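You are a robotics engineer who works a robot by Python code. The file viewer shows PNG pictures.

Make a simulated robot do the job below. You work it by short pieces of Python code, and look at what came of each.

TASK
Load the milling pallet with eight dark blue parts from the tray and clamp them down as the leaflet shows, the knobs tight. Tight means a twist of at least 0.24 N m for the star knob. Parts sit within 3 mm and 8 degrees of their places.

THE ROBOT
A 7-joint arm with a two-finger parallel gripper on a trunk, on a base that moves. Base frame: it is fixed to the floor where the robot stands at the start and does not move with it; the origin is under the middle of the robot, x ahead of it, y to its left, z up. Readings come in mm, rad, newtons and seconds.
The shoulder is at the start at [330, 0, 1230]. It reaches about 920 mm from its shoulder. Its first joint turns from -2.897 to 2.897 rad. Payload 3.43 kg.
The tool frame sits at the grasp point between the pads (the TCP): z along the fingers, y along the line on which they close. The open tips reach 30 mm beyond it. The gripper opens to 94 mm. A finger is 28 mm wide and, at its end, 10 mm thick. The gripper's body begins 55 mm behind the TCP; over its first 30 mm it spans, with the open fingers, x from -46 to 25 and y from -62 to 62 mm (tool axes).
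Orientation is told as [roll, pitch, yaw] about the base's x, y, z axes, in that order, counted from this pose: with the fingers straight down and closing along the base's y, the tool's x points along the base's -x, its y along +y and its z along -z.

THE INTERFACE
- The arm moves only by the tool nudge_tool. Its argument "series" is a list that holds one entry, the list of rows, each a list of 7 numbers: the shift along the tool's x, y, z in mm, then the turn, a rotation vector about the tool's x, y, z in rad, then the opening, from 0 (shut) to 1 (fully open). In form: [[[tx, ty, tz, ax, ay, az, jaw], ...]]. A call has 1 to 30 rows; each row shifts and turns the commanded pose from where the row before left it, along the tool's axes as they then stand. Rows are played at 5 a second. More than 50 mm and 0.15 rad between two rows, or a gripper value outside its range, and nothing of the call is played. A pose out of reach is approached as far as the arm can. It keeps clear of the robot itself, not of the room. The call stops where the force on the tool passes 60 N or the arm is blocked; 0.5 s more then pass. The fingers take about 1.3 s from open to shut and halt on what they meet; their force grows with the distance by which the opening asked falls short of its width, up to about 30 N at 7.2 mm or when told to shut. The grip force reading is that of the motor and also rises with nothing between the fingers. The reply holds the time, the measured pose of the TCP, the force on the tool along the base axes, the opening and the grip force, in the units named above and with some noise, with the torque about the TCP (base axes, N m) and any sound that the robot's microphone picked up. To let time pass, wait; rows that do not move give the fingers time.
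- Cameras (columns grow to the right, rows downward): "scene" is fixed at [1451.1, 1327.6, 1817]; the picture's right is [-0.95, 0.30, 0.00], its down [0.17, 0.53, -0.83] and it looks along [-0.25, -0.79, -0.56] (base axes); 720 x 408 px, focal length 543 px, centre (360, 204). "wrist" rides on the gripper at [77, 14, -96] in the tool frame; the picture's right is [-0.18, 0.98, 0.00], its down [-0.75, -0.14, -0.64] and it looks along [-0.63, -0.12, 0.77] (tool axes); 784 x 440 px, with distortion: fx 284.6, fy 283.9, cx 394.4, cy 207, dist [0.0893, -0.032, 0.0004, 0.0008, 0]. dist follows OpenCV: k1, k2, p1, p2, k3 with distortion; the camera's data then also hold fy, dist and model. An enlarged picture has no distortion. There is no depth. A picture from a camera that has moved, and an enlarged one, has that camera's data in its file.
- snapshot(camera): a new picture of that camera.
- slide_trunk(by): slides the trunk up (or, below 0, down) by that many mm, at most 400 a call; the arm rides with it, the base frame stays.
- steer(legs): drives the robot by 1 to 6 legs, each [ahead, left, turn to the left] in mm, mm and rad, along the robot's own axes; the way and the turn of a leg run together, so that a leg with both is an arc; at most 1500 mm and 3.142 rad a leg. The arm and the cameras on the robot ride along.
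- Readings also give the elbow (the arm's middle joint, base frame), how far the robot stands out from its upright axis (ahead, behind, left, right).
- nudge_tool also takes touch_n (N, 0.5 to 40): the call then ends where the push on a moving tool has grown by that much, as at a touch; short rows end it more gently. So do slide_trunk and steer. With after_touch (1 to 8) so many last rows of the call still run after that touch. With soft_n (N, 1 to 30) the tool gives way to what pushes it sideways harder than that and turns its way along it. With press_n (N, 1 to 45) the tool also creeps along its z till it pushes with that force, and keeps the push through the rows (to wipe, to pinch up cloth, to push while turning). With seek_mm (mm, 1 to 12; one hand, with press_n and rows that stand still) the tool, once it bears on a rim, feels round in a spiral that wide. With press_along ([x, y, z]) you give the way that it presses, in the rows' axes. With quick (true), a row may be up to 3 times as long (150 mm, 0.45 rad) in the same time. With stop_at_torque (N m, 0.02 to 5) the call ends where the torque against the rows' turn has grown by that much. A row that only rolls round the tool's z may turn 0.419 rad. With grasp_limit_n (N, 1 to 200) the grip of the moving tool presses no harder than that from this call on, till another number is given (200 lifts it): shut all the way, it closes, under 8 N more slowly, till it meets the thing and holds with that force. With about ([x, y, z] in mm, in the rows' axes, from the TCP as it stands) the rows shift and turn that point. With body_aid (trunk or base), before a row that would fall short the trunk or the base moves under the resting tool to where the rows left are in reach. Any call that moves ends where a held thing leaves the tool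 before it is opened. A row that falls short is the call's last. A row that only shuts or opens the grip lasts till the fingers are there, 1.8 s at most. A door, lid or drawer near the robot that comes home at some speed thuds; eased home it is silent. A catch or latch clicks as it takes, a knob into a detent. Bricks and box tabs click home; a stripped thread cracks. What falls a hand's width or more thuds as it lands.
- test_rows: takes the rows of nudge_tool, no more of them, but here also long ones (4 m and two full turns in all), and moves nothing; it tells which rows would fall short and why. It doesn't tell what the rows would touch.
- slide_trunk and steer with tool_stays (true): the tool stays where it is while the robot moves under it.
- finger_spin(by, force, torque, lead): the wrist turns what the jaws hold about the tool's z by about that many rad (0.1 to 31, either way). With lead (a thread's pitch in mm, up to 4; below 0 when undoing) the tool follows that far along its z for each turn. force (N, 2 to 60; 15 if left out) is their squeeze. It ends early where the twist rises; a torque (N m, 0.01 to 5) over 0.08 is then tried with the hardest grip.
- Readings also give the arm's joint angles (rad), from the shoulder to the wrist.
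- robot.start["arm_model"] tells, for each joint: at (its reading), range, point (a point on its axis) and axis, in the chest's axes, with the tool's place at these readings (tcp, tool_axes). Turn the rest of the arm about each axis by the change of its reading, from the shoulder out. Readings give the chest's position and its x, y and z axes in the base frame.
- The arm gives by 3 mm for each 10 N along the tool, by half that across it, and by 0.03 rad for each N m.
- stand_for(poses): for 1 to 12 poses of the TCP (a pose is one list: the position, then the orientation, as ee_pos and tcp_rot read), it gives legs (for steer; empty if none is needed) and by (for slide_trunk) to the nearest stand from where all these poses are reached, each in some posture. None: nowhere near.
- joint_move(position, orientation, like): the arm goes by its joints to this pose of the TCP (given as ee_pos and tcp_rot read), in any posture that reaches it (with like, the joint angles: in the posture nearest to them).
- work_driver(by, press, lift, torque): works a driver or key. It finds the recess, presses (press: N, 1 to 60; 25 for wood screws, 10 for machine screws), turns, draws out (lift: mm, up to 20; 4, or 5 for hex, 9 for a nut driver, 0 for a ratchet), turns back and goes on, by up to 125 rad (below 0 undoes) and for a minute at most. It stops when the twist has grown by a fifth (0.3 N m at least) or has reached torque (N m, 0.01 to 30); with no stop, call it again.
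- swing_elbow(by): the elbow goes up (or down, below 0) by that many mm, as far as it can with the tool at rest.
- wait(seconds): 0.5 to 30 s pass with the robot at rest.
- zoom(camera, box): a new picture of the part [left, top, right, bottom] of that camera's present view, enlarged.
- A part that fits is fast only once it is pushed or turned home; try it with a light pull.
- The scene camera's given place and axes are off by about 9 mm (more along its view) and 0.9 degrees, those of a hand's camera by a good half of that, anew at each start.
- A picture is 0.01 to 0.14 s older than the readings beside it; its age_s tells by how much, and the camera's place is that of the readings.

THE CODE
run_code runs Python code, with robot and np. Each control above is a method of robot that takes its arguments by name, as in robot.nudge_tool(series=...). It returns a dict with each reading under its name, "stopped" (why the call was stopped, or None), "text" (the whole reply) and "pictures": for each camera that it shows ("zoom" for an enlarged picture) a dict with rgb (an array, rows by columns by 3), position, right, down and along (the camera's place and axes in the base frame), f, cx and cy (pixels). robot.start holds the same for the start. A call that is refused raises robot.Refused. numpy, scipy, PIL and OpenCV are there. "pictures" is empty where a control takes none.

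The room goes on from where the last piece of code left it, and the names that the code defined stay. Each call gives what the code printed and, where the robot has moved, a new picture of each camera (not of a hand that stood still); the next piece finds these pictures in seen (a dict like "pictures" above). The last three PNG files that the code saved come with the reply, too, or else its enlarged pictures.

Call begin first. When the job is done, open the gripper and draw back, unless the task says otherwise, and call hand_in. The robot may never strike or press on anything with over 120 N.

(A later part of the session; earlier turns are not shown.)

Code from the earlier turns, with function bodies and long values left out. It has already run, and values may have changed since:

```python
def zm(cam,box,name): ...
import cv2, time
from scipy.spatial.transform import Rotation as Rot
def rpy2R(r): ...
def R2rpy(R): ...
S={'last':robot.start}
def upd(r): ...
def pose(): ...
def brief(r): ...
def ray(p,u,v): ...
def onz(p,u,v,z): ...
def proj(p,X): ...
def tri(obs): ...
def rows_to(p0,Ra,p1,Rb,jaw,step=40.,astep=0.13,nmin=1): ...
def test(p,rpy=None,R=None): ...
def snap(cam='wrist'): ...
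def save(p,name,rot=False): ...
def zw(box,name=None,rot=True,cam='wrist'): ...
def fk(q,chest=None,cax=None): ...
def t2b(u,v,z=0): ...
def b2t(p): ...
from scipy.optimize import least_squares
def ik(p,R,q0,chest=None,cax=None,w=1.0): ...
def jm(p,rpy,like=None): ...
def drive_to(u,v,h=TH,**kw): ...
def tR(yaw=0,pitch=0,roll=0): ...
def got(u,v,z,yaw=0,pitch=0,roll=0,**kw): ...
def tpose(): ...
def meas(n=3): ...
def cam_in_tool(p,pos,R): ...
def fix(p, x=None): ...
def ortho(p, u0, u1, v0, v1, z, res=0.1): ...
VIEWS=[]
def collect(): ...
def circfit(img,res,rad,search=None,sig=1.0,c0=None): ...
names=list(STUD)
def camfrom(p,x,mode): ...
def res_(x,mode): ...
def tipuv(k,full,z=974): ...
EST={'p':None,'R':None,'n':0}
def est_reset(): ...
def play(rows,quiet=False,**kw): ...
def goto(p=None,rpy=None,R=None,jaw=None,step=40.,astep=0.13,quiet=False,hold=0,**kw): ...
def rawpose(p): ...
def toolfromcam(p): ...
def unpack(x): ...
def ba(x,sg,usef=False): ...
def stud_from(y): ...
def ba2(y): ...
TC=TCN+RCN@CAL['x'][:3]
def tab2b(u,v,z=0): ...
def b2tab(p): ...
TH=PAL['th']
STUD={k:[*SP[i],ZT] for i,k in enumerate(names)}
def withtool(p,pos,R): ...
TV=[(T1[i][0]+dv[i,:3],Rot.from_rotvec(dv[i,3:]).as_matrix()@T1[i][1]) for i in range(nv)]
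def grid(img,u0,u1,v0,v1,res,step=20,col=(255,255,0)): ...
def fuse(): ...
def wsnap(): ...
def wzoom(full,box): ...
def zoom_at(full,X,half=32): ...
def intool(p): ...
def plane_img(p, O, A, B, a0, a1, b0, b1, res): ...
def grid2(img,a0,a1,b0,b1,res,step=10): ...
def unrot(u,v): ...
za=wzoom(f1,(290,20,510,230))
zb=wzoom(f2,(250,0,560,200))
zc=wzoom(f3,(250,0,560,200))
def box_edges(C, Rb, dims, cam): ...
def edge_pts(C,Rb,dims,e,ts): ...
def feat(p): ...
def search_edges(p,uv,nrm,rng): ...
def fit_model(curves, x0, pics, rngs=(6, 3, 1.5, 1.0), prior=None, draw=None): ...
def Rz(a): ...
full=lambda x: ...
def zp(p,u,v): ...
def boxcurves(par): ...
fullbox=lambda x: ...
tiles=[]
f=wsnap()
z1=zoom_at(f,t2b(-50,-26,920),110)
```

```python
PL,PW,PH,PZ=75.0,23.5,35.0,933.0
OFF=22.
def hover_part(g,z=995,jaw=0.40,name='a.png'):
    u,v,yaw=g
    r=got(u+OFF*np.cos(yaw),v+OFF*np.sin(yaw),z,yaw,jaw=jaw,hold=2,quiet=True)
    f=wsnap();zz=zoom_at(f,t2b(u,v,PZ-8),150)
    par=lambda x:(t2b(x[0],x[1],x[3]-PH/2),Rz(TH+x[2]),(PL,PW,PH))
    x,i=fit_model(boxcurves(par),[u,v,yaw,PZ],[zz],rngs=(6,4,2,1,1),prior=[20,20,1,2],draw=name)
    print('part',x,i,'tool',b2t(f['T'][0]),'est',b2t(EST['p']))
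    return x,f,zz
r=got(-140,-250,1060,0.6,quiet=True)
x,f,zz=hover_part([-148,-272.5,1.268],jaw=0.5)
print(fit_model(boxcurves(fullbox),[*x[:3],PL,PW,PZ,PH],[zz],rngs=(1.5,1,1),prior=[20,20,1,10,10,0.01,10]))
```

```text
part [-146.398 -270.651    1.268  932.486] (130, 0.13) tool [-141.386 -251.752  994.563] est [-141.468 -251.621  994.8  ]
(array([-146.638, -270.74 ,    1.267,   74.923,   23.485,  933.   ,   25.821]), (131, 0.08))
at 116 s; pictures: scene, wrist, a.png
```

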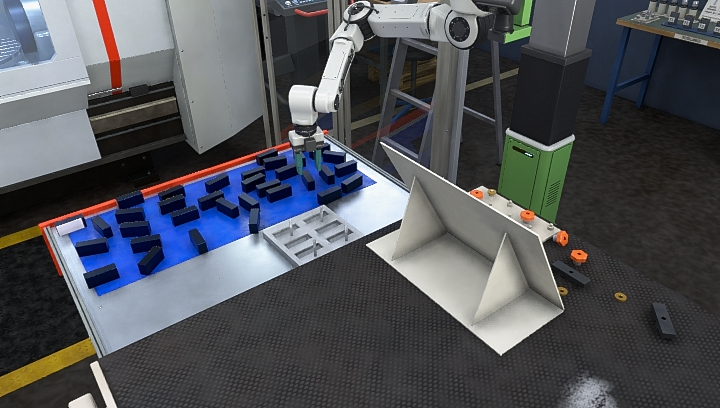

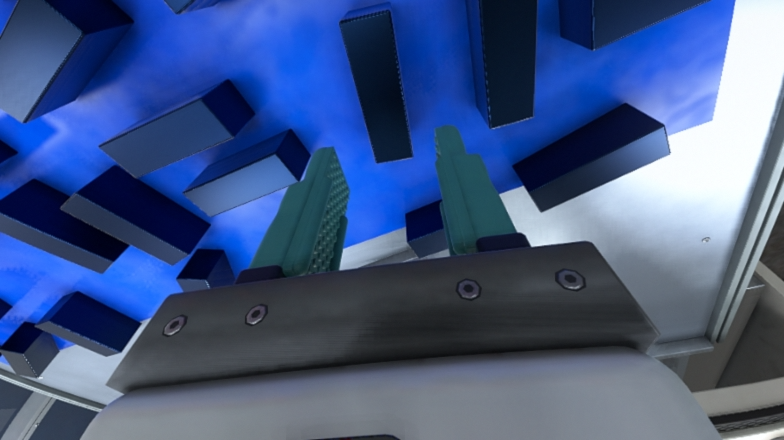

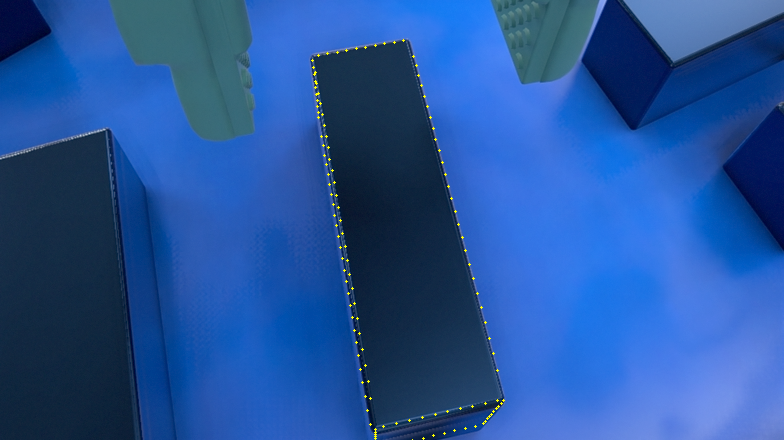

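```python
def move_as(f,p,R,**kw):
    # the tool was at f['T'] when the command was f['cmd']; go so that it comes to p,R
    (pm,Rm),(pc,Rc_)=f['T'],f['cmd']
    return goto(pc+(np.array(p)-pm),R=R@Rm.T@Rc_,**kw)
_ws=wsnap
def wsnap():
    f=_ws();f['cmd']=(EST['p'].copy(),EST['R'].copy());return f
f['cmd']=(EST['p'].copy(),EST['R'].copy())
def jaw(j,n=1,**kw):
    S['jaw']=j;return play([[0,0,0,0,0,0,float(j)]]*n,**kw)
def up(dz,**kw): return goto(EST['p']+[0,0,dz],**kw)
def grab_part(x,f):
    u,v,yaw=x[:3];tu,tv=u+OFF*np.cos(yaw),v+OFF*np.sin(yaw)
    move_as(f,t2b(tu,tv,972),tR(yaw),quiet=True,step=15)
    r=move_as(f,t2b(tu,tv,PZ+12),tR(yaw),touch_n=8,step=10)
    if r['stopped']: return r
    r=jaw(0,3)
    r=up(25,step=10,quiet=True);r=up(75,hold=2)
    return r
r=grab_part(x,f)
def inhand_part(name='a.png'):
    f=wsnap();zz=intool(wzoom(f,(250,0,520,230)))
    par=lambda x:(np.array(x[:3])+Rot.from_rotvec(x[3:6]).as_matrix()@[0,0,PH/2],Rot.from_rotvec(x[3:6]).as_matrix(),(PL,PW,PH))
    x,i=fit_model(boxcurves(par),[OFF,0,12,0,0,0],[zz],rngs=(3,2,1,1),prior=[5,1,2,.01,.05,.02],draw=name)
    print('in hand',x[:3],np.degrees(x[3:]),i);return x
h=inhand_part()
```

```text
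t 118.6 pos [1174.9, -109.5, 945.8] rot [-0.002, -0.004, 1.636] F [0.2, -0.1, 0.2] T [0.02, -0.01, 0.0] w 47.3 gf 0.1 stop None
    joints allow a turn about the tool's z of: [4.363, -2.443]
t 119.7 pos [1175.2, -109.4, 945.7] rot [0.0, -0.002, 1.626] F [-0.3, 0.1, 0.7] T [0.03, 0.03, -0.03] w 23.6 gf 30.0 stop None
    mean force: [-0.15, 0.04, 0.19] | joints allow a turn about the tool's z of: [4.363, -2.443]
t 121.6 pos [1173.9, -108.8, 1046.1] rot [0.002, -0.002, 1.627] F [-0.7, 0.2, -2.0] T [0.04, 0.02, 0.02] w 23.6 gf 29.9 stop None
    mean force: [-0.5, -0.19, -0.76] | joints allow a turn about the tool's z of: [3.84, -2.443]
in hand [22.479 -0.216 10.715] [2.289 1.354 0.155] (99, 0.05)
at 122 s; pictures: scene, wrist, a.png
```

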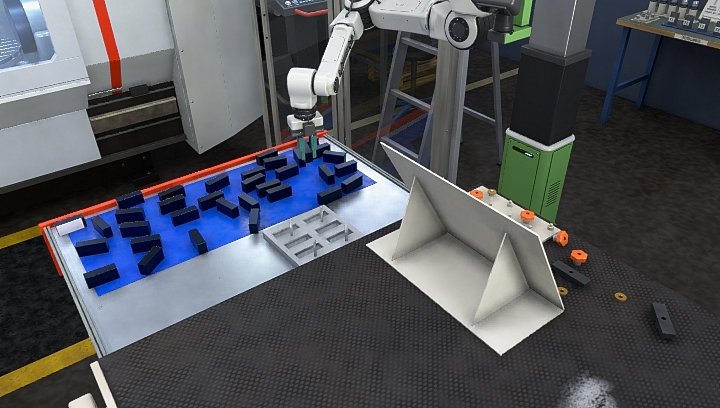

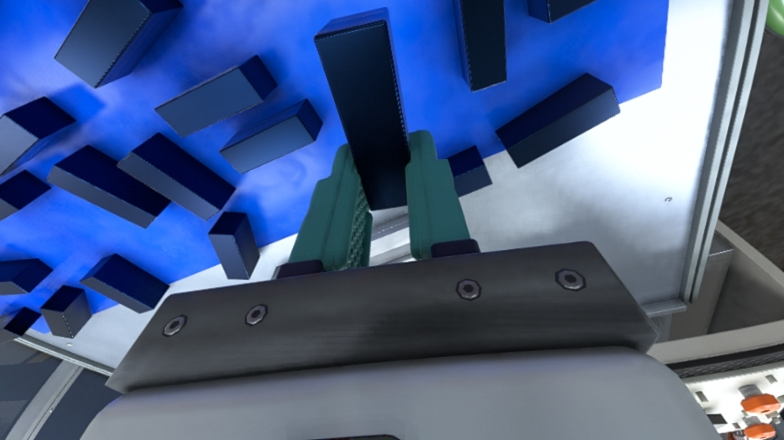

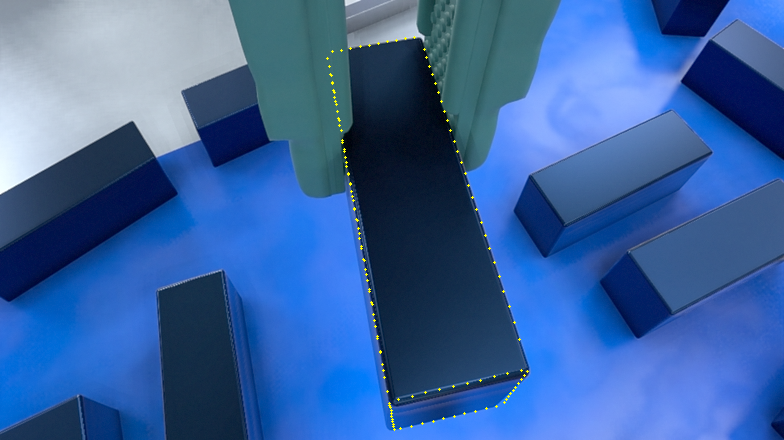

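```python
f=wsnap();zz=intool(wzoom(f,(250,0,520,230)));z2=intool(wzoom(f,(290,0,420,73)))
par=lambda x:(np.array([x[0],x[1],x[2]])+Rot.from_rotvec([0,x[3],0]).as_matrix()@[0,0,x[6]/2],Rot.from_rotvec([0,x[3],0]).as_matrix(),(x[4],x[5],x[6]))
x,i=fit_model(boxcurves(par),[22.3,0,12,0,75.5,24,35],[zz,z2],rngs=(2,1,.7,.7),prior=[5,.3,1,.003,2,1,4],draw='a.png');print(x,i)
save((255*(z2['rgb']/255.)**0.6).astype(np.uint8),'b.png',True)
```

```text
[22.014 -0.368 11.765  0.022 75.662 24.075 35.85 ] (161, 0.05)
at 122 s; pictures: a.png, b.png
```

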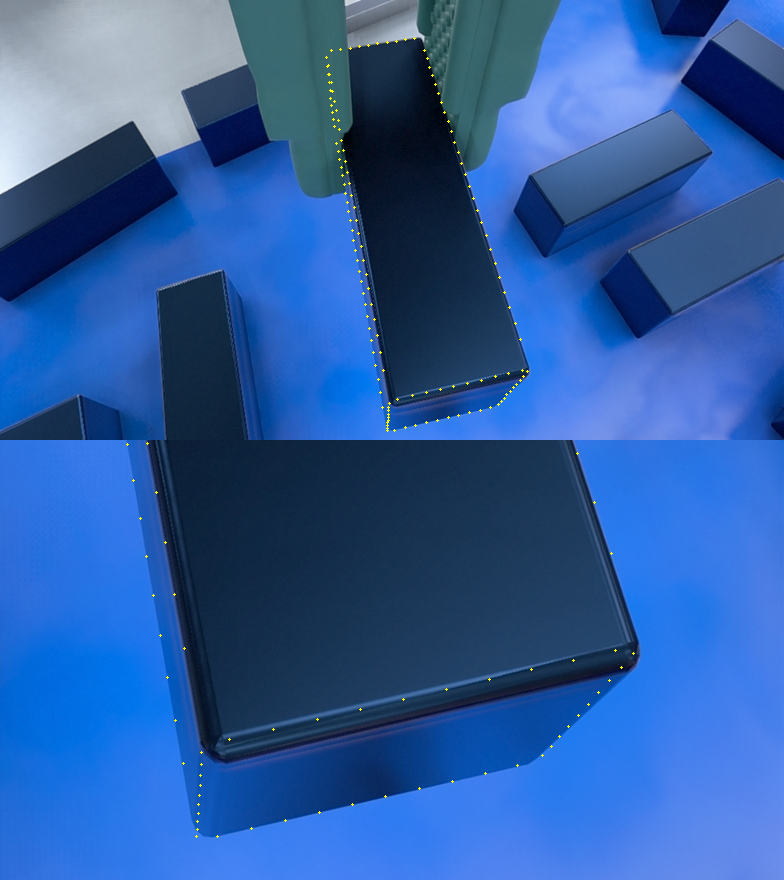

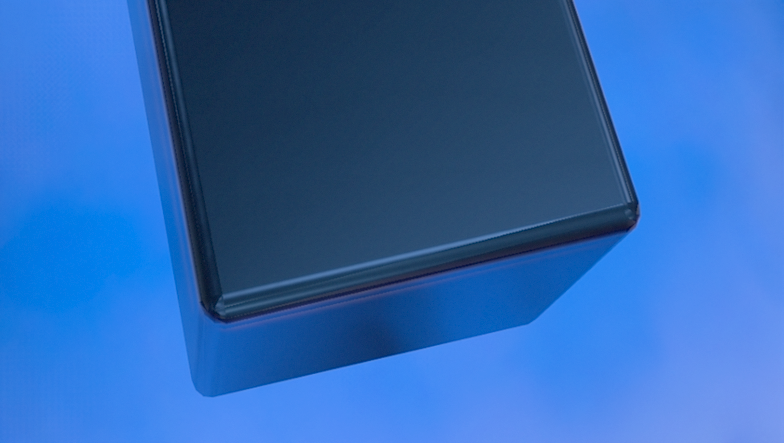

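```python
PL,PW,PH=75.6,23.9,35.8
def loc(f=None,keys=None,show=None,verbose=True):
    # refine the tool pose from the stud tips that are in view
    f=wsnap() if f is None else f
    obs=[];tiles=[]
    for k in (keys or names):
        s=STUD[k];X=t2b(*s);u,v=proj(f,X)[0]
        if (X-f['position'])@f['along']<30 or not(12<u<772 and 10<v<285-(u-170)*0.125): continue
        d=np.linalg.norm(X-f['position']);zz=zoom_at(f,X,max(30,min(70,7000/d)))
        o=ortho(zz,s[0]-8,s[0]+8,s[1]-8,s[1]+8,s[2],0.1)
        sc_,x,y,rr=circfit(o,0.1,2.9,search=2.8)
        c=o[int(y)-20:int(y)+21,int(x)-20:int(x)+21].reshape(-1,3).astype(float)
        ok=sc_>0.55 and abs(rr-2.9)<0.2 and (c[:,1]<c[:,0]*1.25+4).mean()>0.97 and c.mean()>40
        o=o.copy();cv2.circle(o,(int(x),int(y)),int(rr/.1),(255,255,0) if ok else (255,0,0),1);cv2.putText(o,'%s %.2f %.2f'%(k,sc_,rr),(2,12),0,0.4,(255,255,0));tiles.append(o[:160,:160])
        if ok:
            _,dr=ray(zz,*proj(zz,t2b(s[0]+8-(y+.5)*.1,s[1]+8-(x+.5)*.1,s[2]))[0]);obs.append((X,f['T'][1].T@dr))
    p0,Ra=f['T']
    def fn(x):
        p=p0+x[:3];R=Rot.from_rotvec(x[3:]).as_matrix()@Ra;o=p+R@TC;out=[x[:3]/0.5,x[3:]/0.0008]
        for X,d in obs:
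            d=R@d;out.append(((X-o)-d*(d@(X-o)))/0.05)
        return np.concatenate(out)
    s=least_squares(fn,np.zeros(6),x_scale=[1,1,1,.002,.002,.002])
    g=withtool(f,p0+s.x[:3],Rot.from_rotvec(s.x[3:]).as_matrix()@Ra);g['nstud']=len(obs);g['tiles']=tiles
    if verbose:
        e=R2rpy(g['T'][1]);print('loc n',len(obs),'shift',s.x[:3],'chi',round(float(np.linalg.norm(s.fun)),1),'tool',b2t(g['T'][0]),'ypr',np.array([e[2]-TH,e[1],e[0]])*1000)
    if show and tiles: save(np.hstack(tiles),show)
    return g
r=got(0,-60,1060,0.3,quiet=True)
r=got(50+OFF,86,1060,0,quiet=True);print(r['joint angles'],b2t(r['elbow']))
r=got(50+OFF,86,1005,0,step=15,hold=2)
g=loc(show='a.png')
```

```text
[0.463, 1.414, -1.728, 1.461, 1.426, -1.403, 1.004] [-187.471 -129.794 1327.1  ]
t 126.5 pos [1253.0, 280.0, 1005.6] rot [-0.003, 0.0, 0.369] F [-0.2, 0.6, -1.5] T [0.06, -0.02, -0.02] w 23.6 gf 30.0 stop None
    mean force: [0.0, 0.1, -2.1] | joints allow a turn about the tool's z of: [2.094, -3.84]
loc n 2 shift [ 0.541 -0.319 -0.362] chi 1.6 tool [  72.657   85.491 1005.003] ypr [ 5.101 -0.7   -4.252]
at 127 s; pictures: scene, wrist, a.png
```

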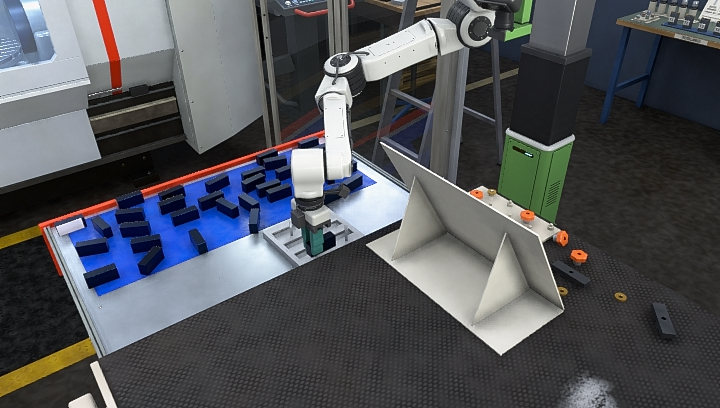

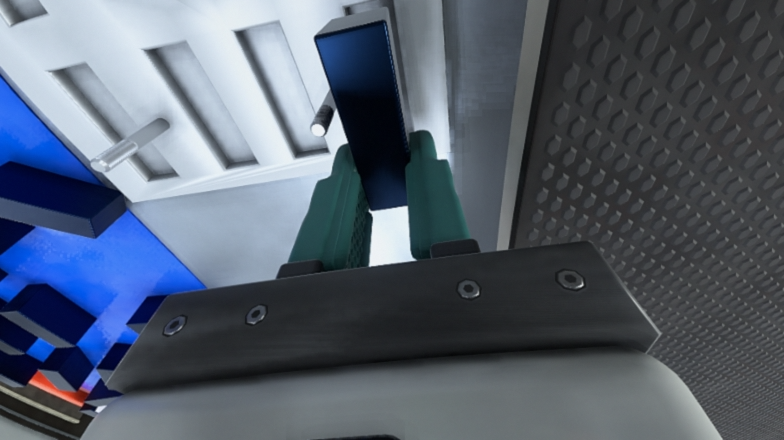

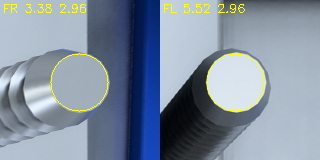

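```python
r=move_as(g,t2b(50+22,86+0.2,972),tR(0),step=8,touch_n=8)
r=jaw(0,2,quiet=True)
g=loc()
def inhand_part(f,name='a.png'):
    zz=intool(wzoom(f,(250,0,520,230)))
    par=lambda x:(np.array(x[:3])+Rot.from_rotvec([0,x[3],x[4]]).as_matrix()@[0,0,PH/2],Rot.from_rotvec([0,x[3],x[4]]).as_matrix(),(PL,PW,PH))
    cv0=boxcurves(par)
    def cv(x,cam,keys):
        if keys is None: keys=[k for k in cv0(x,cam,None)[0] if k[5]]
        return cv0(x,cam,keys)
    x,i=fit_model(cv,[OFF,-0.2,12,0,0],[zz],rngs=(2.5,1.5,1,.7),prior=[5,0.5,1,.003,.003],draw=name)
    print('in hand',x[:3],np.degrees(x[3:]),i);return x
h=inhand_part(g)
save(wzoom(g,(280,0,440,90)),'b.png',True)
```

```text
t 128.2 pos [1252.3, 281.2, 972.2] rot [0.001, 0.004, 0.36] F [1.1, 0.2, -1.9] T [0.0, -0.02, 0.0] w 23.6 gf 30.2 stop None
    joints allow a turn about the tool's z of: [2.094, -3.84]
loc n 2 shift [ 0.349 -0.265  0.159] chi 1.2 tool [ 71.916  86.174 972.337] ypr [-3.651  4.445  1.609]
in hand [22.563 -0.289 11.374] [0.506 0.069] (71, 0.06)
at 129 s; pictures: scene, wrist, a.png, b.png
```

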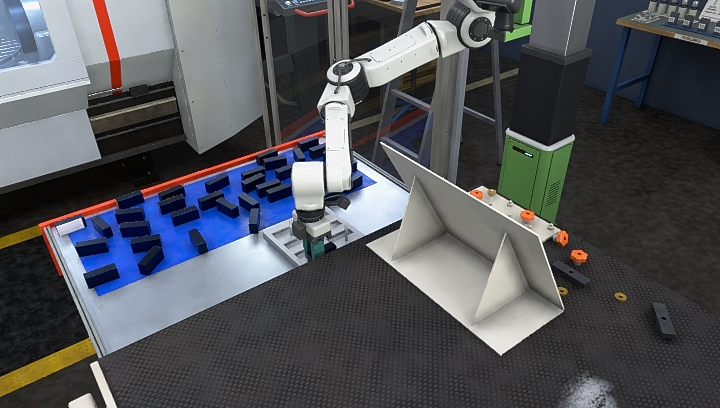

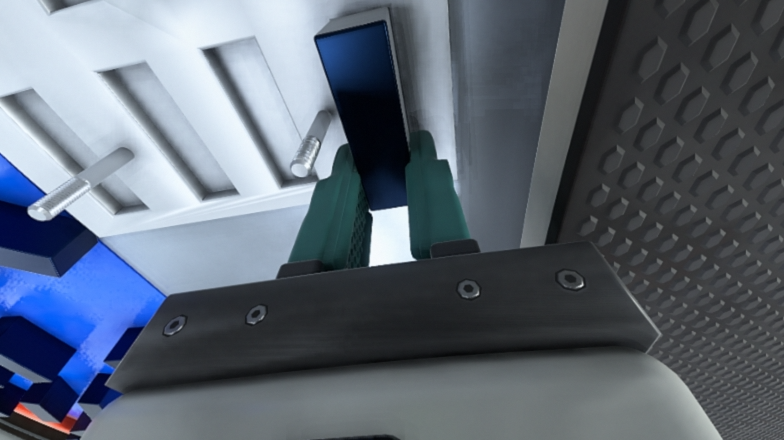

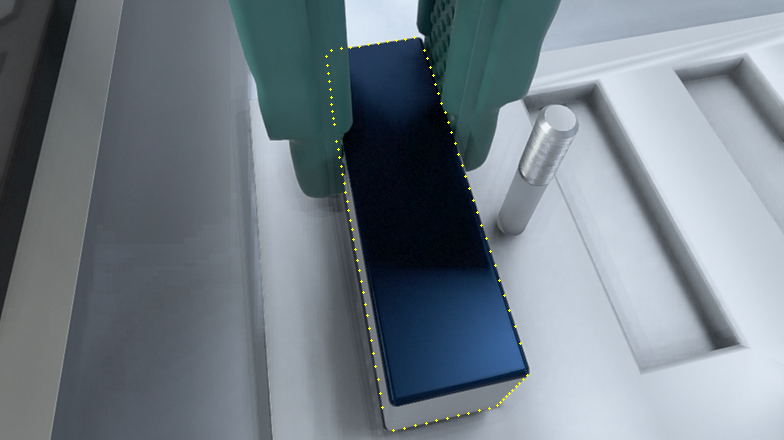

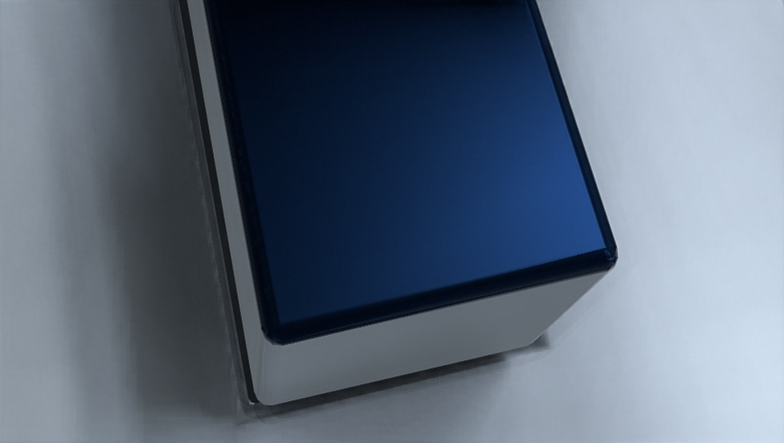

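```python
r=move_as(g,t2b(50+22.5,86+0.2,971),tR(0,0.003),quiet=True)
r=goto(EST['p']+[0,0,-16],step=1.5,touch_n=6)
r=upd(robot.wait(seconds=0.5));brief(r)
g=loc();save(wzoom(g,(250,0,520,230)),'a.png',True)
```

```text
t 132.1 pos [1252.5, 281.1, 957.2] rot [-0.002, 0.003, 0.364] F [-0.5, -0.1, -1.9] T [0.02, -0.06, 0.02] w 23.6 gf 30.3 stop stopped in row 11: the force on the tool changed by as much as was asked; the commanded pose now lies on the row's line, as far along as the tool got
    joints allow a turn about the tool's z of: [2.094, -3.84] | stopped in row 11: the force on the tool changed by as much as was asked; the commanded pose now lies on the row's line, as far along as the tool got
t 132.6 pos [1252.6, 281.2, 957.2] rot [0.0, 0.003, 0.364] F [-0.2, -0.2, -1.3] T [0.0, -0.05, 0.02] w 23.6 gf 30.2 stop None
    mean force: [0.22, -0.8, -0.88]
loc n 1 shift [ 0.298 -0.065  0.26 ] chi 0.8 tool [ 73.257  86.691 957.636] ypr [0.064 2.002 0.508]
at 133 s; pictures: scene, wrist, a.png
```

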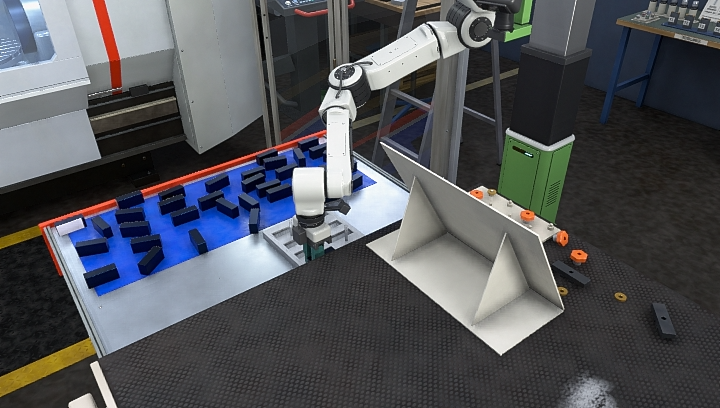

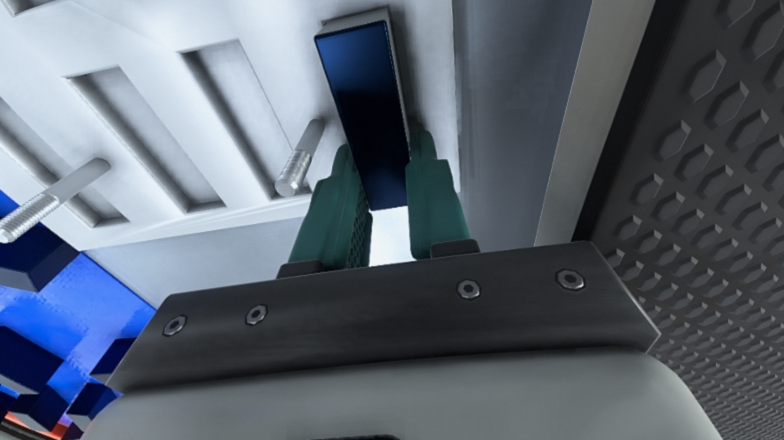

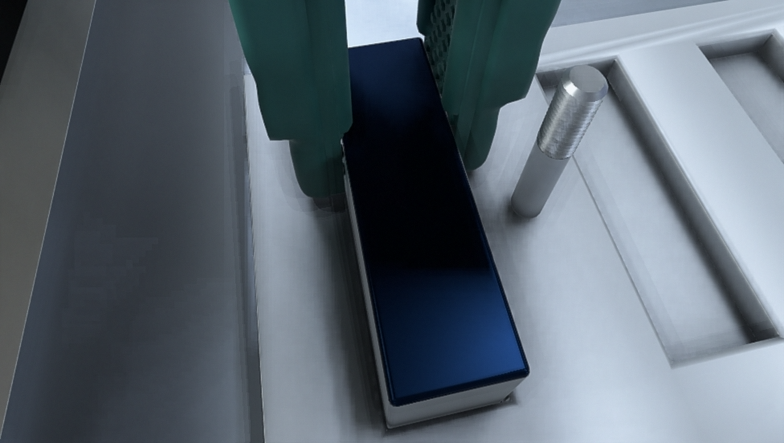

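```python
r=jaw(0.35,3,quiet=True);print(r['width'])
r=up(35,step=10,quiet=True);r=up(35,quiet=True,hold=1)
g=loc()
def check_part(g,u,v,name='a.png'):
    zz=zoom_at(g,t2b(u,v,940),130)
    def par(x):
        Rb=Rz(TH+x[2])@Rot.from_rotvec([0,x[4],0]).as_matrix();return t2b(x[0],x[1],x[3])-Rb@[0,0,2],Rb,(PL-1,PW-1,4)
    cv0=boxcurves(par)
    def cv(x,cam,keys): return cv0(x,cam,[(0,1,2,-1,1,0),(0,1,2,1,1,0),(1,0,2,-1,1,0),(1,0,2,1,1,0)])
    x,i=fit_model(cv,[u,v,0,945.5,0],[zz],rngs=(2.5,1.5,1),prior=[5,5,.1,3,.05],draw=name);print('seated',x,i);return x
check_part(g,50,86)
```

```text
32.2
loc n 2 shift [-0.126  0.225 -0.464] chi 1.2 tool [  72.209   86.23  1027.2  ] ypr [-0.242  1.18   0.353]
seated [ 49.052  87.067  -0.006 952.571   0.076] (65, 0.07)
at 135 s; pictures: scene, wrist, a.png
```

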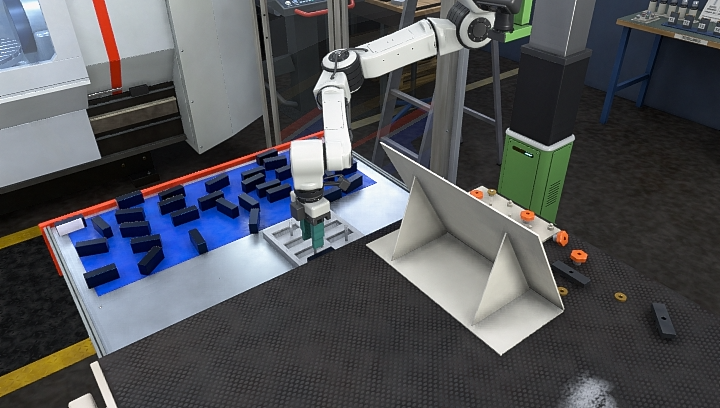

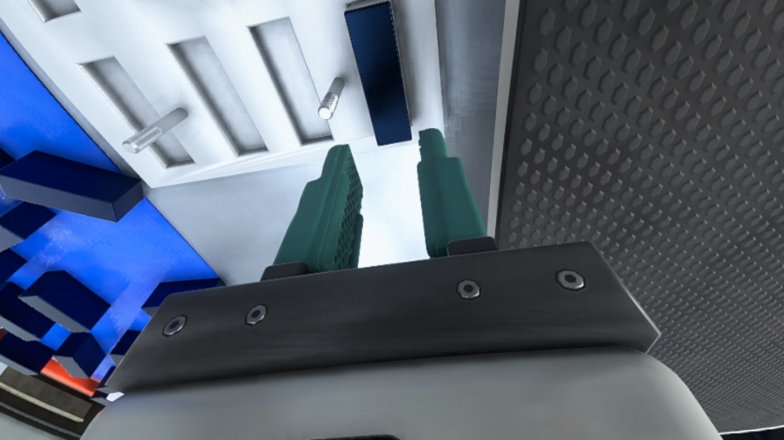

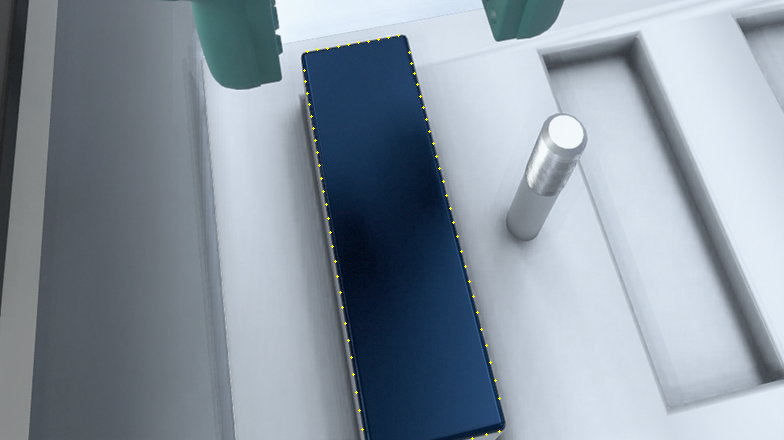

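```python
r=got(50,-30,1030,1.45,-0.15,jaw=0.8,quiet=True,hold=2)
g=loc();zz=zoom_at(g,t2b(50,80,935),90);save(zz,'a.png',True)
im=plane_img(zz,t2b(0,74,0),t2b(1,0,0)-t2b(0,0,0),[0,0,-1],0,100,-980,-905,0.15)
save(grid2(im,0,100,-980,-905,0.15),'b.png')
```

```text
loc n 3 shift [ 0.02  -0.216 -0.285] chi 1.1 tool [  50.107  -30.558 1029.693] ypr [1448.3   -157.499   -1.919]
at 139 s; pictures: scene, wrist, a.png, b.png
```

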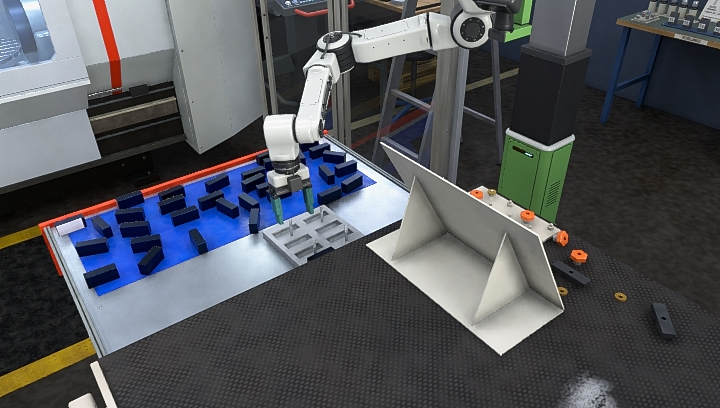

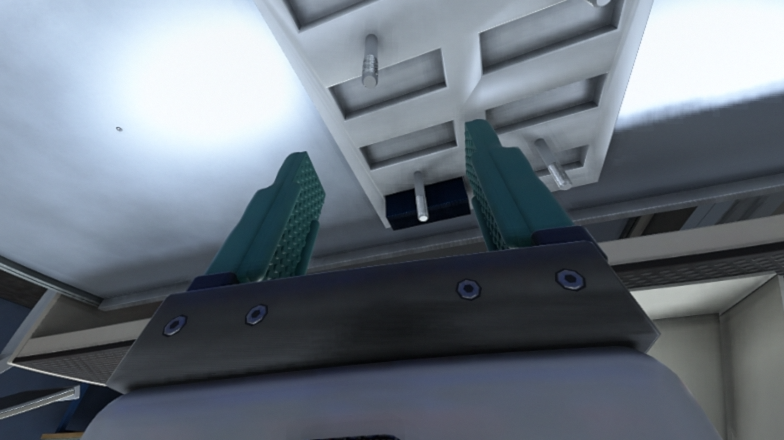

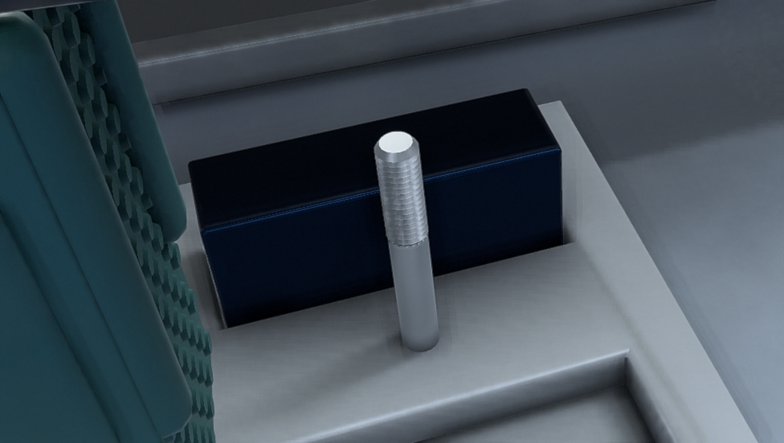

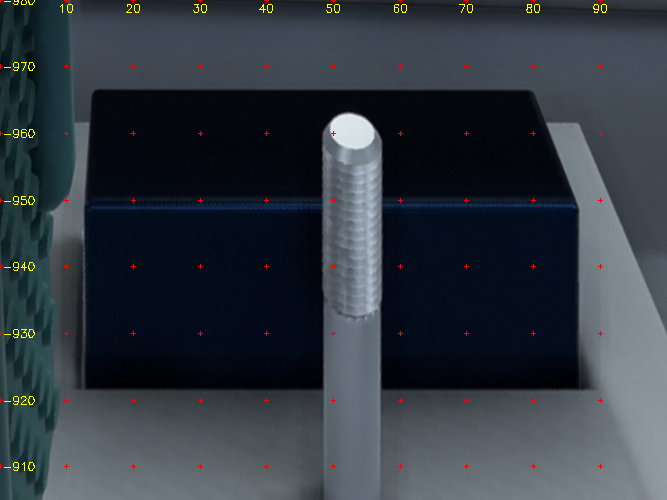

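```python
PV=[zz]
for a in [(30,30,1030,0.5,0),(20,60,1040,0,0)]:
    r=got(*a,quiet=True,hold=2);g=loc();PV.append(zoom_at(g,t2b(50,86,940),110))
def rbox(par,rad):
    # silhouette of a box with rounded edges; upper and upright edges only
    def cv(x,cam,keys):
        C,Rb,dims=par(x)
        if keys is None: keys=box_edges(C,Rb,dims,cam)
        out=[]
        for e in keys:
            P=edge_pts(C,Rb,np.array(dims)-2*rad,e,np.linspace(-.88,.88,(26,10,10)[e[0]]))
            diag=e[3]*Rb[:,e[1]]+e[4]*Rb[:,e[2]]
            if e[5]:
                n=np.cross(Rb[:,e[0]],P.mean(0)-cam);n/=np.linalg.norm(n);n*=np.sign(n@diag)
            else: n=diag/np.sqrt(2)
            out.append(P+rad*n)
        return keys,out
    return cv
def only(cv0,cond):
    def cv(x,cam,keys):
        if keys is None: keys=[k for k in cv0(x,cam,None)[0] if cond(k)]
        return cv0(x,cam,keys)
    return cv
par=lambda x:(t2b(x[0],x[1],x[5]-13),Rz(TH+x[2]),(x[3],x[4],26))
cv=only(rbox(par,1.0),lambda k:k[5] and (k[0]==2 or k[4]==1))
x,i=fit_model(cv,[50,86,0,74.5,23.3,949],PV,rngs=(1.5,1,.6),prior=[5,5,.1,3,3,3],draw='a.png');print(x,i)
```

```text
loc n 2 shift [ 0.09  -0.28  -0.487] chi 2.4 tool [  30.228   30.399 1029.501] ypr [499.392   0.019  -4.887]
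loc n 3 shift [ 0.17  -0.151  0.431] chi 3.1 tool [  20.58    59.769 1040.231] ypr [-3.777  3.66   3.48 ]
[ 50.015  86.623  -0.001  74.766  23.666 948.066] (188, 0.05)
at 142 s; pictures: scene, wrist, a.png
```

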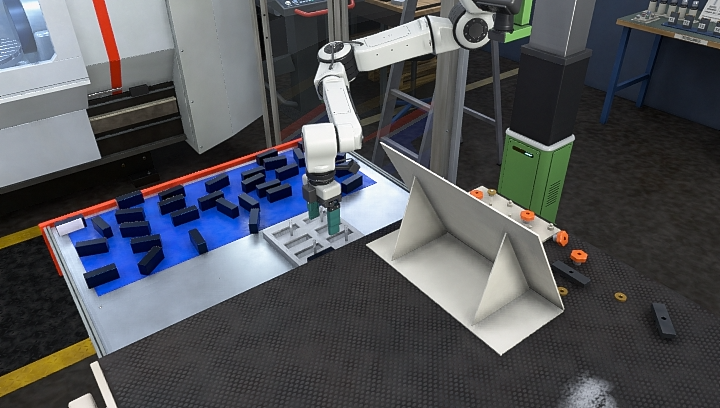

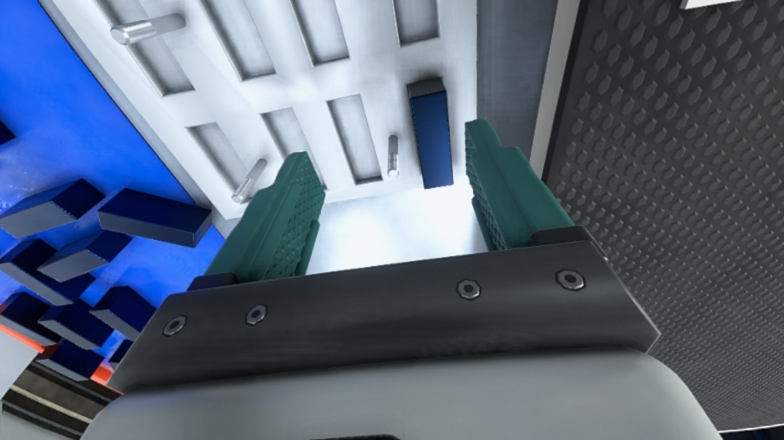

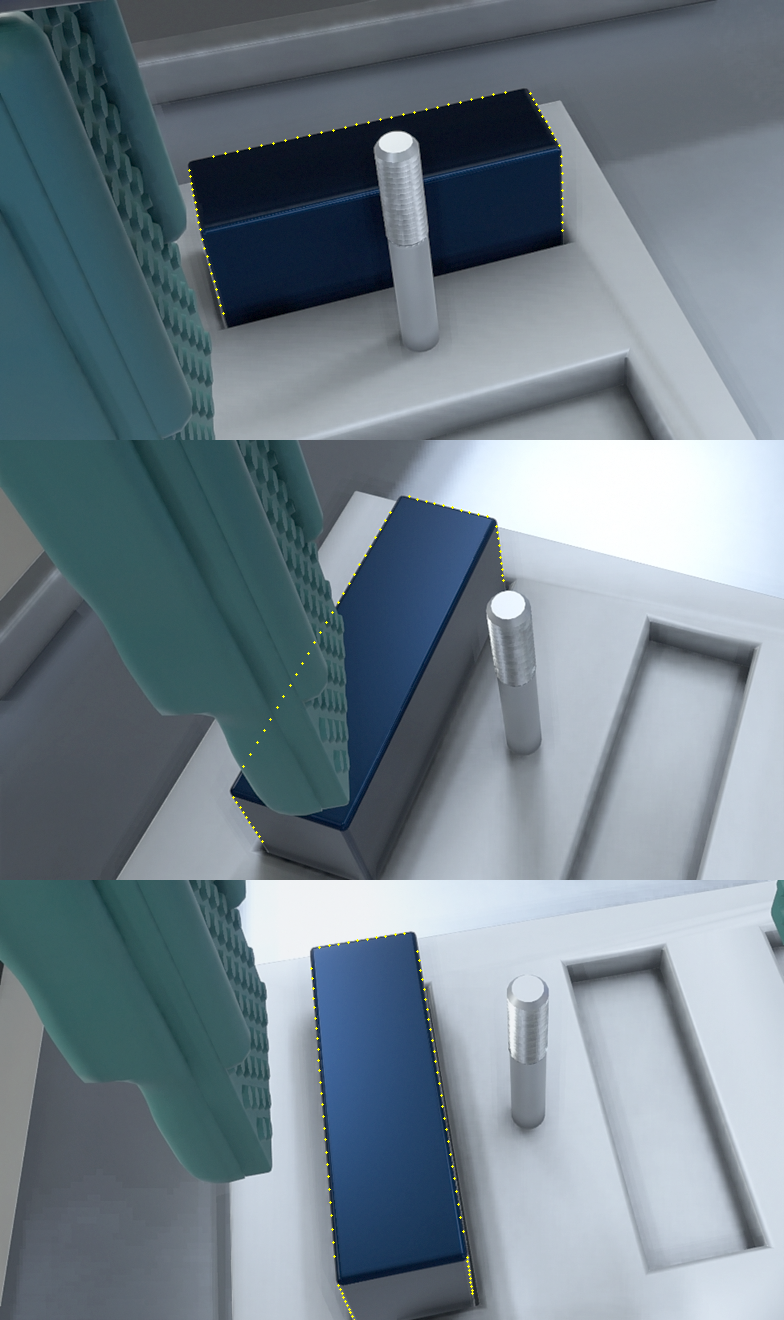

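```python
PL,PW,PH,PZ=74.7,23.6,35.0,936.0
ZG=PZ+9.5
ppar=lambda x:(t2b(x[0],x[1],x[3]-PH/2),Rz(TH+x[2]),(PL,PW,PH))
CAND={}
for n,g0 in dict(P3=[-38,-266,-0.07],P4=[-27,-311,-0.07],P5=[-124,-358,0],P6=[95,-186,0.95],P7=[63,-272,1.68],P8=[120,-293,1.75],P9=[-2,-367,0.1]).items():
    x,i=fit_model(rbox(ppar,1.0),g0+[PZ],[za],rngs=(6,4,2,1.5),prior=[20,20,1,0.5]);CAND[n]=x;print(n,x,i)
def hover_part(g,z=995,jaw=0.37,name='a.png'):
    u,v,yaw=g[:3]
    tu,tv=u+OFF*np.cos(yaw),v+OFF*np.sin(yaw)
    got(tu,tv,1045,yaw,jaw=jaw,quiet=True)
    r=got(tu,tv,z,yaw,hold=2,quiet=True,step=25)
    f=wsnap();zz=zoom_at(f,t2b(u,v,PZ-8),165)
    x,i=fit_model(rbox(ppar,1.0),[u,v,yaw,PZ],[zz],rngs=(5,3,2,1,1),prior=[20,20,1,0.3],draw=name)
    print('part',x,i)
    return x,f,i
def grab_part(x,f):
    u,v,yaw=x[:3];tu,tv=u+OFF*np.cos(yaw),v+OFF*np.sin(yaw)
    move_as(f,t2b(tu,tv,975),tR(yaw),quiet=True,step=15)
    r=move_as(f,t2b(tu,tv,ZG),tR(yaw),touch_n=8,step=10,quiet=True)
    if r['stopped']: raise RuntimeError('touched on the way down')
    r=jaw(0,3)
    if not 22.5<r['width']<25: raise RuntimeError('odd width')
    r=up(20,step=10,quiet=True);r=up(80,quiet=True)
    return r
def inhand_part(f,name='b.png'):
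    zz=intool(wzoom(f,(250,0,520,230)))
    par=lambda x:(np.array(x[:3])+Rot.from_rotvec([0,x[3],x[4]]).as_matrix()@[0,0,PH/2],Rot.from_rotvec([0,x[3],x[4]]).as_matrix(),(PL,PW,PH))
    cv=only(rbox(par,1.0),lambda k:k[5])
    x,i=fit_model(cv,[OFF,-0.2,9.5,0,0],[zz],rngs=(2.5,1.5,1,.7),prior=[5,0.3,0.3,.002,.002],draw=name)
    print('in hand',x[:3],np.degrees(x[3:]),i);return x
def place_part(u,v):
    got(u+OFF,v,1045,0,quiet=True)
    got(u+OFF,v,1000,0,step=15,hold=2,quiet=True)
    g=loc();h=inhand_part(g)
    if abs(h[0]-OFF)>2.5 or abs(h[3])>0.03 or g['nstud']<1: raise RuntimeError('check')
    r=move_as(g,t2b(u+h[0],v+0.1,971),tR(0),step=8,touch_n=8,quiet=True)
    if r['stopped']: raise RuntimeError('early touch')
    jaw(0,1,quiet=True);g=loc()
    e=b2t(g['T'][0])-[u+h[0],v+0.1,971]
    if np.abs(e[:2]).max()>0.3: move_as(g,t2b(u+h[0],v+0.1,970),g['T'][1],quiet=True)
    r=goto(EST['p']+[0,0,-16],step=1.5,touch_n=6,quiet=True)
    z=b2t(r['ee_pos'])[2];print('down at',b2t(r['ee_pos']),r['wrist_force'])
    if z>960: raise RuntimeError('not seated')
    jaw(0.35,3,quiet=True);up(35,step=10,quiet=True);up(50,quiet=True,hold=1)
up(10,quiet=True)
x,f,i=hover_part(CAND['P3'])
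```

```text
P3 [ -38.271 -265.997   -0.069  935.956] (138, 0.2)
P4 [ -26.218 -308.885   -0.098  935.313] (138, 0.21)
P5 [-123.707 -357.014    0.005  936.702] (118, 0.13)
P6 [  93.213 -184.44     0.975  935.509] (135, 0.1)
P7 [  61.74  -272.538    1.693  935.875] (138, 0.09)
P8 [ 121.963 -292.508    1.79   935.901] (83, 0.16)
P9 [  -5.85  -366.451    0.127  936.025] (137, 0.16)
part [ -38.516 -265.699   -0.075  936.717] (134, 0.17)
at 146 s; pictures: scene, wrist, a.png
```

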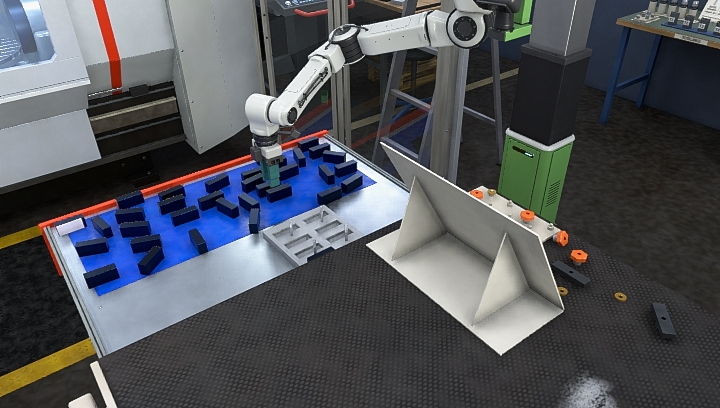

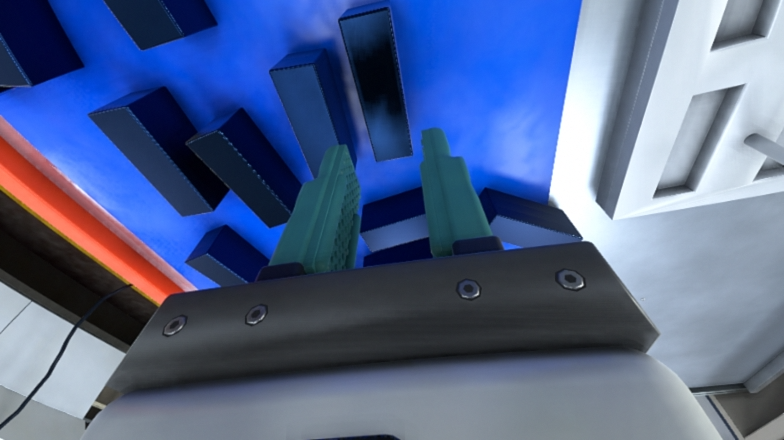

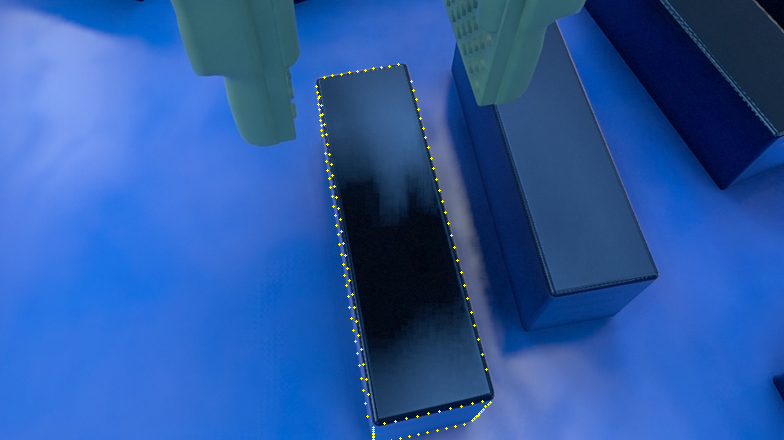

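```python
jaw(0.33,2,quiet=True)
grab_part(x,f)
place_part(50,26)
```

```text
t 150.8 pos [1296.3, -82.4, 945.5] rot [0.002, -0.005, 0.282] F [0.3, 0.2, 0.1] T [0.03, -0.02, -0.01] w 23.5 gf 30.4 stop None
    mean force: [0.11, 0.2, -0.05] | joints allow a turn about the tool's z of: [2.967, -3.491]
loc n 2 shift [ 0.463  0.375 -0.118] chi 1.6 tool [ 72.602  26.043 999.481] ypr [-1.764 -2.356 -0.44 ]
in hand [21.979 -1.023  8.221] [0.012 1.998] (59, 0.17)
loc n 2 shift [ 0.266 -0.09  -0.48 ] chi 1.9 tool [ 71.571  26.6   971.303] ypr [-1.166 -2.535  0.401]
t 161.0 pos [1274.4, 223.9, 956.9] rot [0.0, -0.001, 0.361] F [-1.8, -0.1, -1.9] T [0.01, -0.03, 0.02] w 23.5 gf 30.2 stop stopped in row 11: the force on the tool changed by as much as was asked; the commanded pose now lies on the row's line, as far along as the tool got
    joints allow a turn about the tool's z of: [2.269, -3.84] | stopped in row 11: the force on the tool changed by as much as was asked; the commanded pose now lies on the row's line, as far along as the tool got
down at [ 72.269  25.996 956.9  ] [-1.8, -0.1, -1.9]
at 165 s; pictures: scene, wrist, b.png
```

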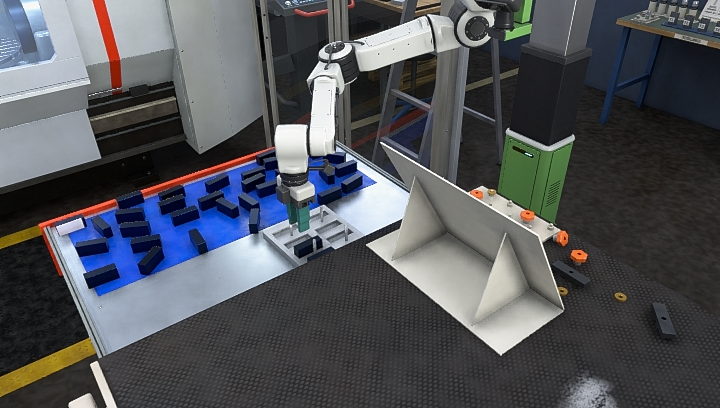

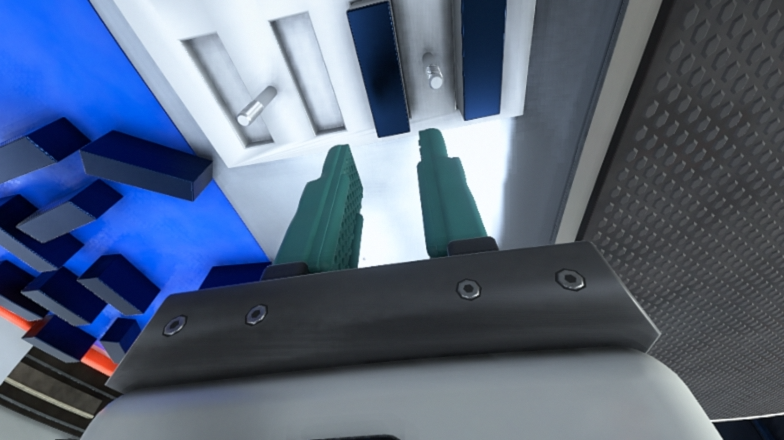

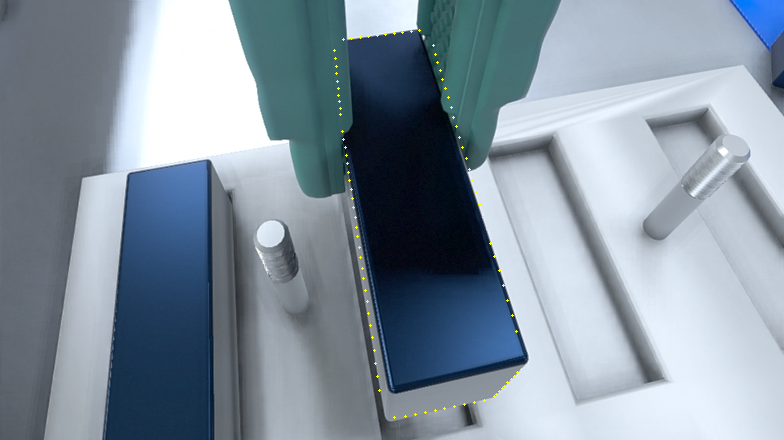

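```python
def inhand_part(f,name='b.png'):
    zz=intool(wzoom(f,(250,0,520,230)))
    par=lambda x:(np.array([x[0],-0.2,x[1]])+Rot.from_rotvec([0,x[2],0]).as_matrix()@[0,0,PH/2],Rot.from_rotvec([0,x[2],0]).as_matrix(),(PL,PW,PH))
    cv=only(rbox(par,1.0),lambda k:k[5] and not(k[0]==0 and k[3]==1) and k[0]!=2)
    x,i=fit_model(cv,[OFF,9.2,0],[zz],rngs=(2.5,1.5,1,.7),prior=[5,0.3,.002],draw=name)
    print('in hand',x,i);return np.array([x[0],0,x[1],x[2]])
def do_part(n,u,v,jw=0.35):
    x,f,i=hover_part(CAND[n],jaw=jw)
    if np.abs(x[:2]-CAND[n][:2]).max()>3 or abs(x[2]-CAND[n][2])>0.04 or i[0]<80 or i[1]>0.3: raise RuntimeError('fit doubtful')
    grab_part(x,f);place_part(u,v)
do_part('P4',50,-26)
```

```text
part [ -27.876 -307.875   -0.105  936.36 ] (120, 0.18)
t 171.2 pos [1320.2, -118.5, 945.6] rot [-0.01, -0.002, 0.261] F [0.3, 0.7, 1.0] T [0.02, 0.01, 0.0] w 23.3 gf 30.1 stop None
    mean force: [0.41, 0.06, 0.79] | joints allow a turn about the tool's z of: [2.793, -3.316]
loc n 2 shift [ 0.168 -0.433 -0.273] chi 1.8 tool [  72.751  -26.859 1000.082] ypr [ 2.365  1.143 -1.868]
in hand [21.138  9.134  0.   ] (29, 0.04)
loc n 2 shift [ 0.104  0.175 -0.293] chi 1.2 tool [ 71.243 -25.115 971.057] ypr [ 4.086  2.987 -1.682]
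t 181.5 pos [1292.0, 175.4, 957.3] rot [-0.003, 0.005, 0.367] F [0.7, -0.2, 0.4] T [-0.01, -0.03, 0.01] w 23.3 gf 30.7 stop stopped in row 11: the force on the tool changed by as much as was asked; the commanded pose now lies on the row's line, as far along as the tool got
    joints allow a turn about the tool's z of: [2.618, -3.665] | stopped in row 11: the force on the tool changed by as much as was asked; the commanded pose now lies on the row's line, as far along as the tool got
down at [ 71.436 -25.592 957.3  ] [0.7, -0.2, 0.4]
at 185 s; pictures: scene, wrist, a.png, b.png
```

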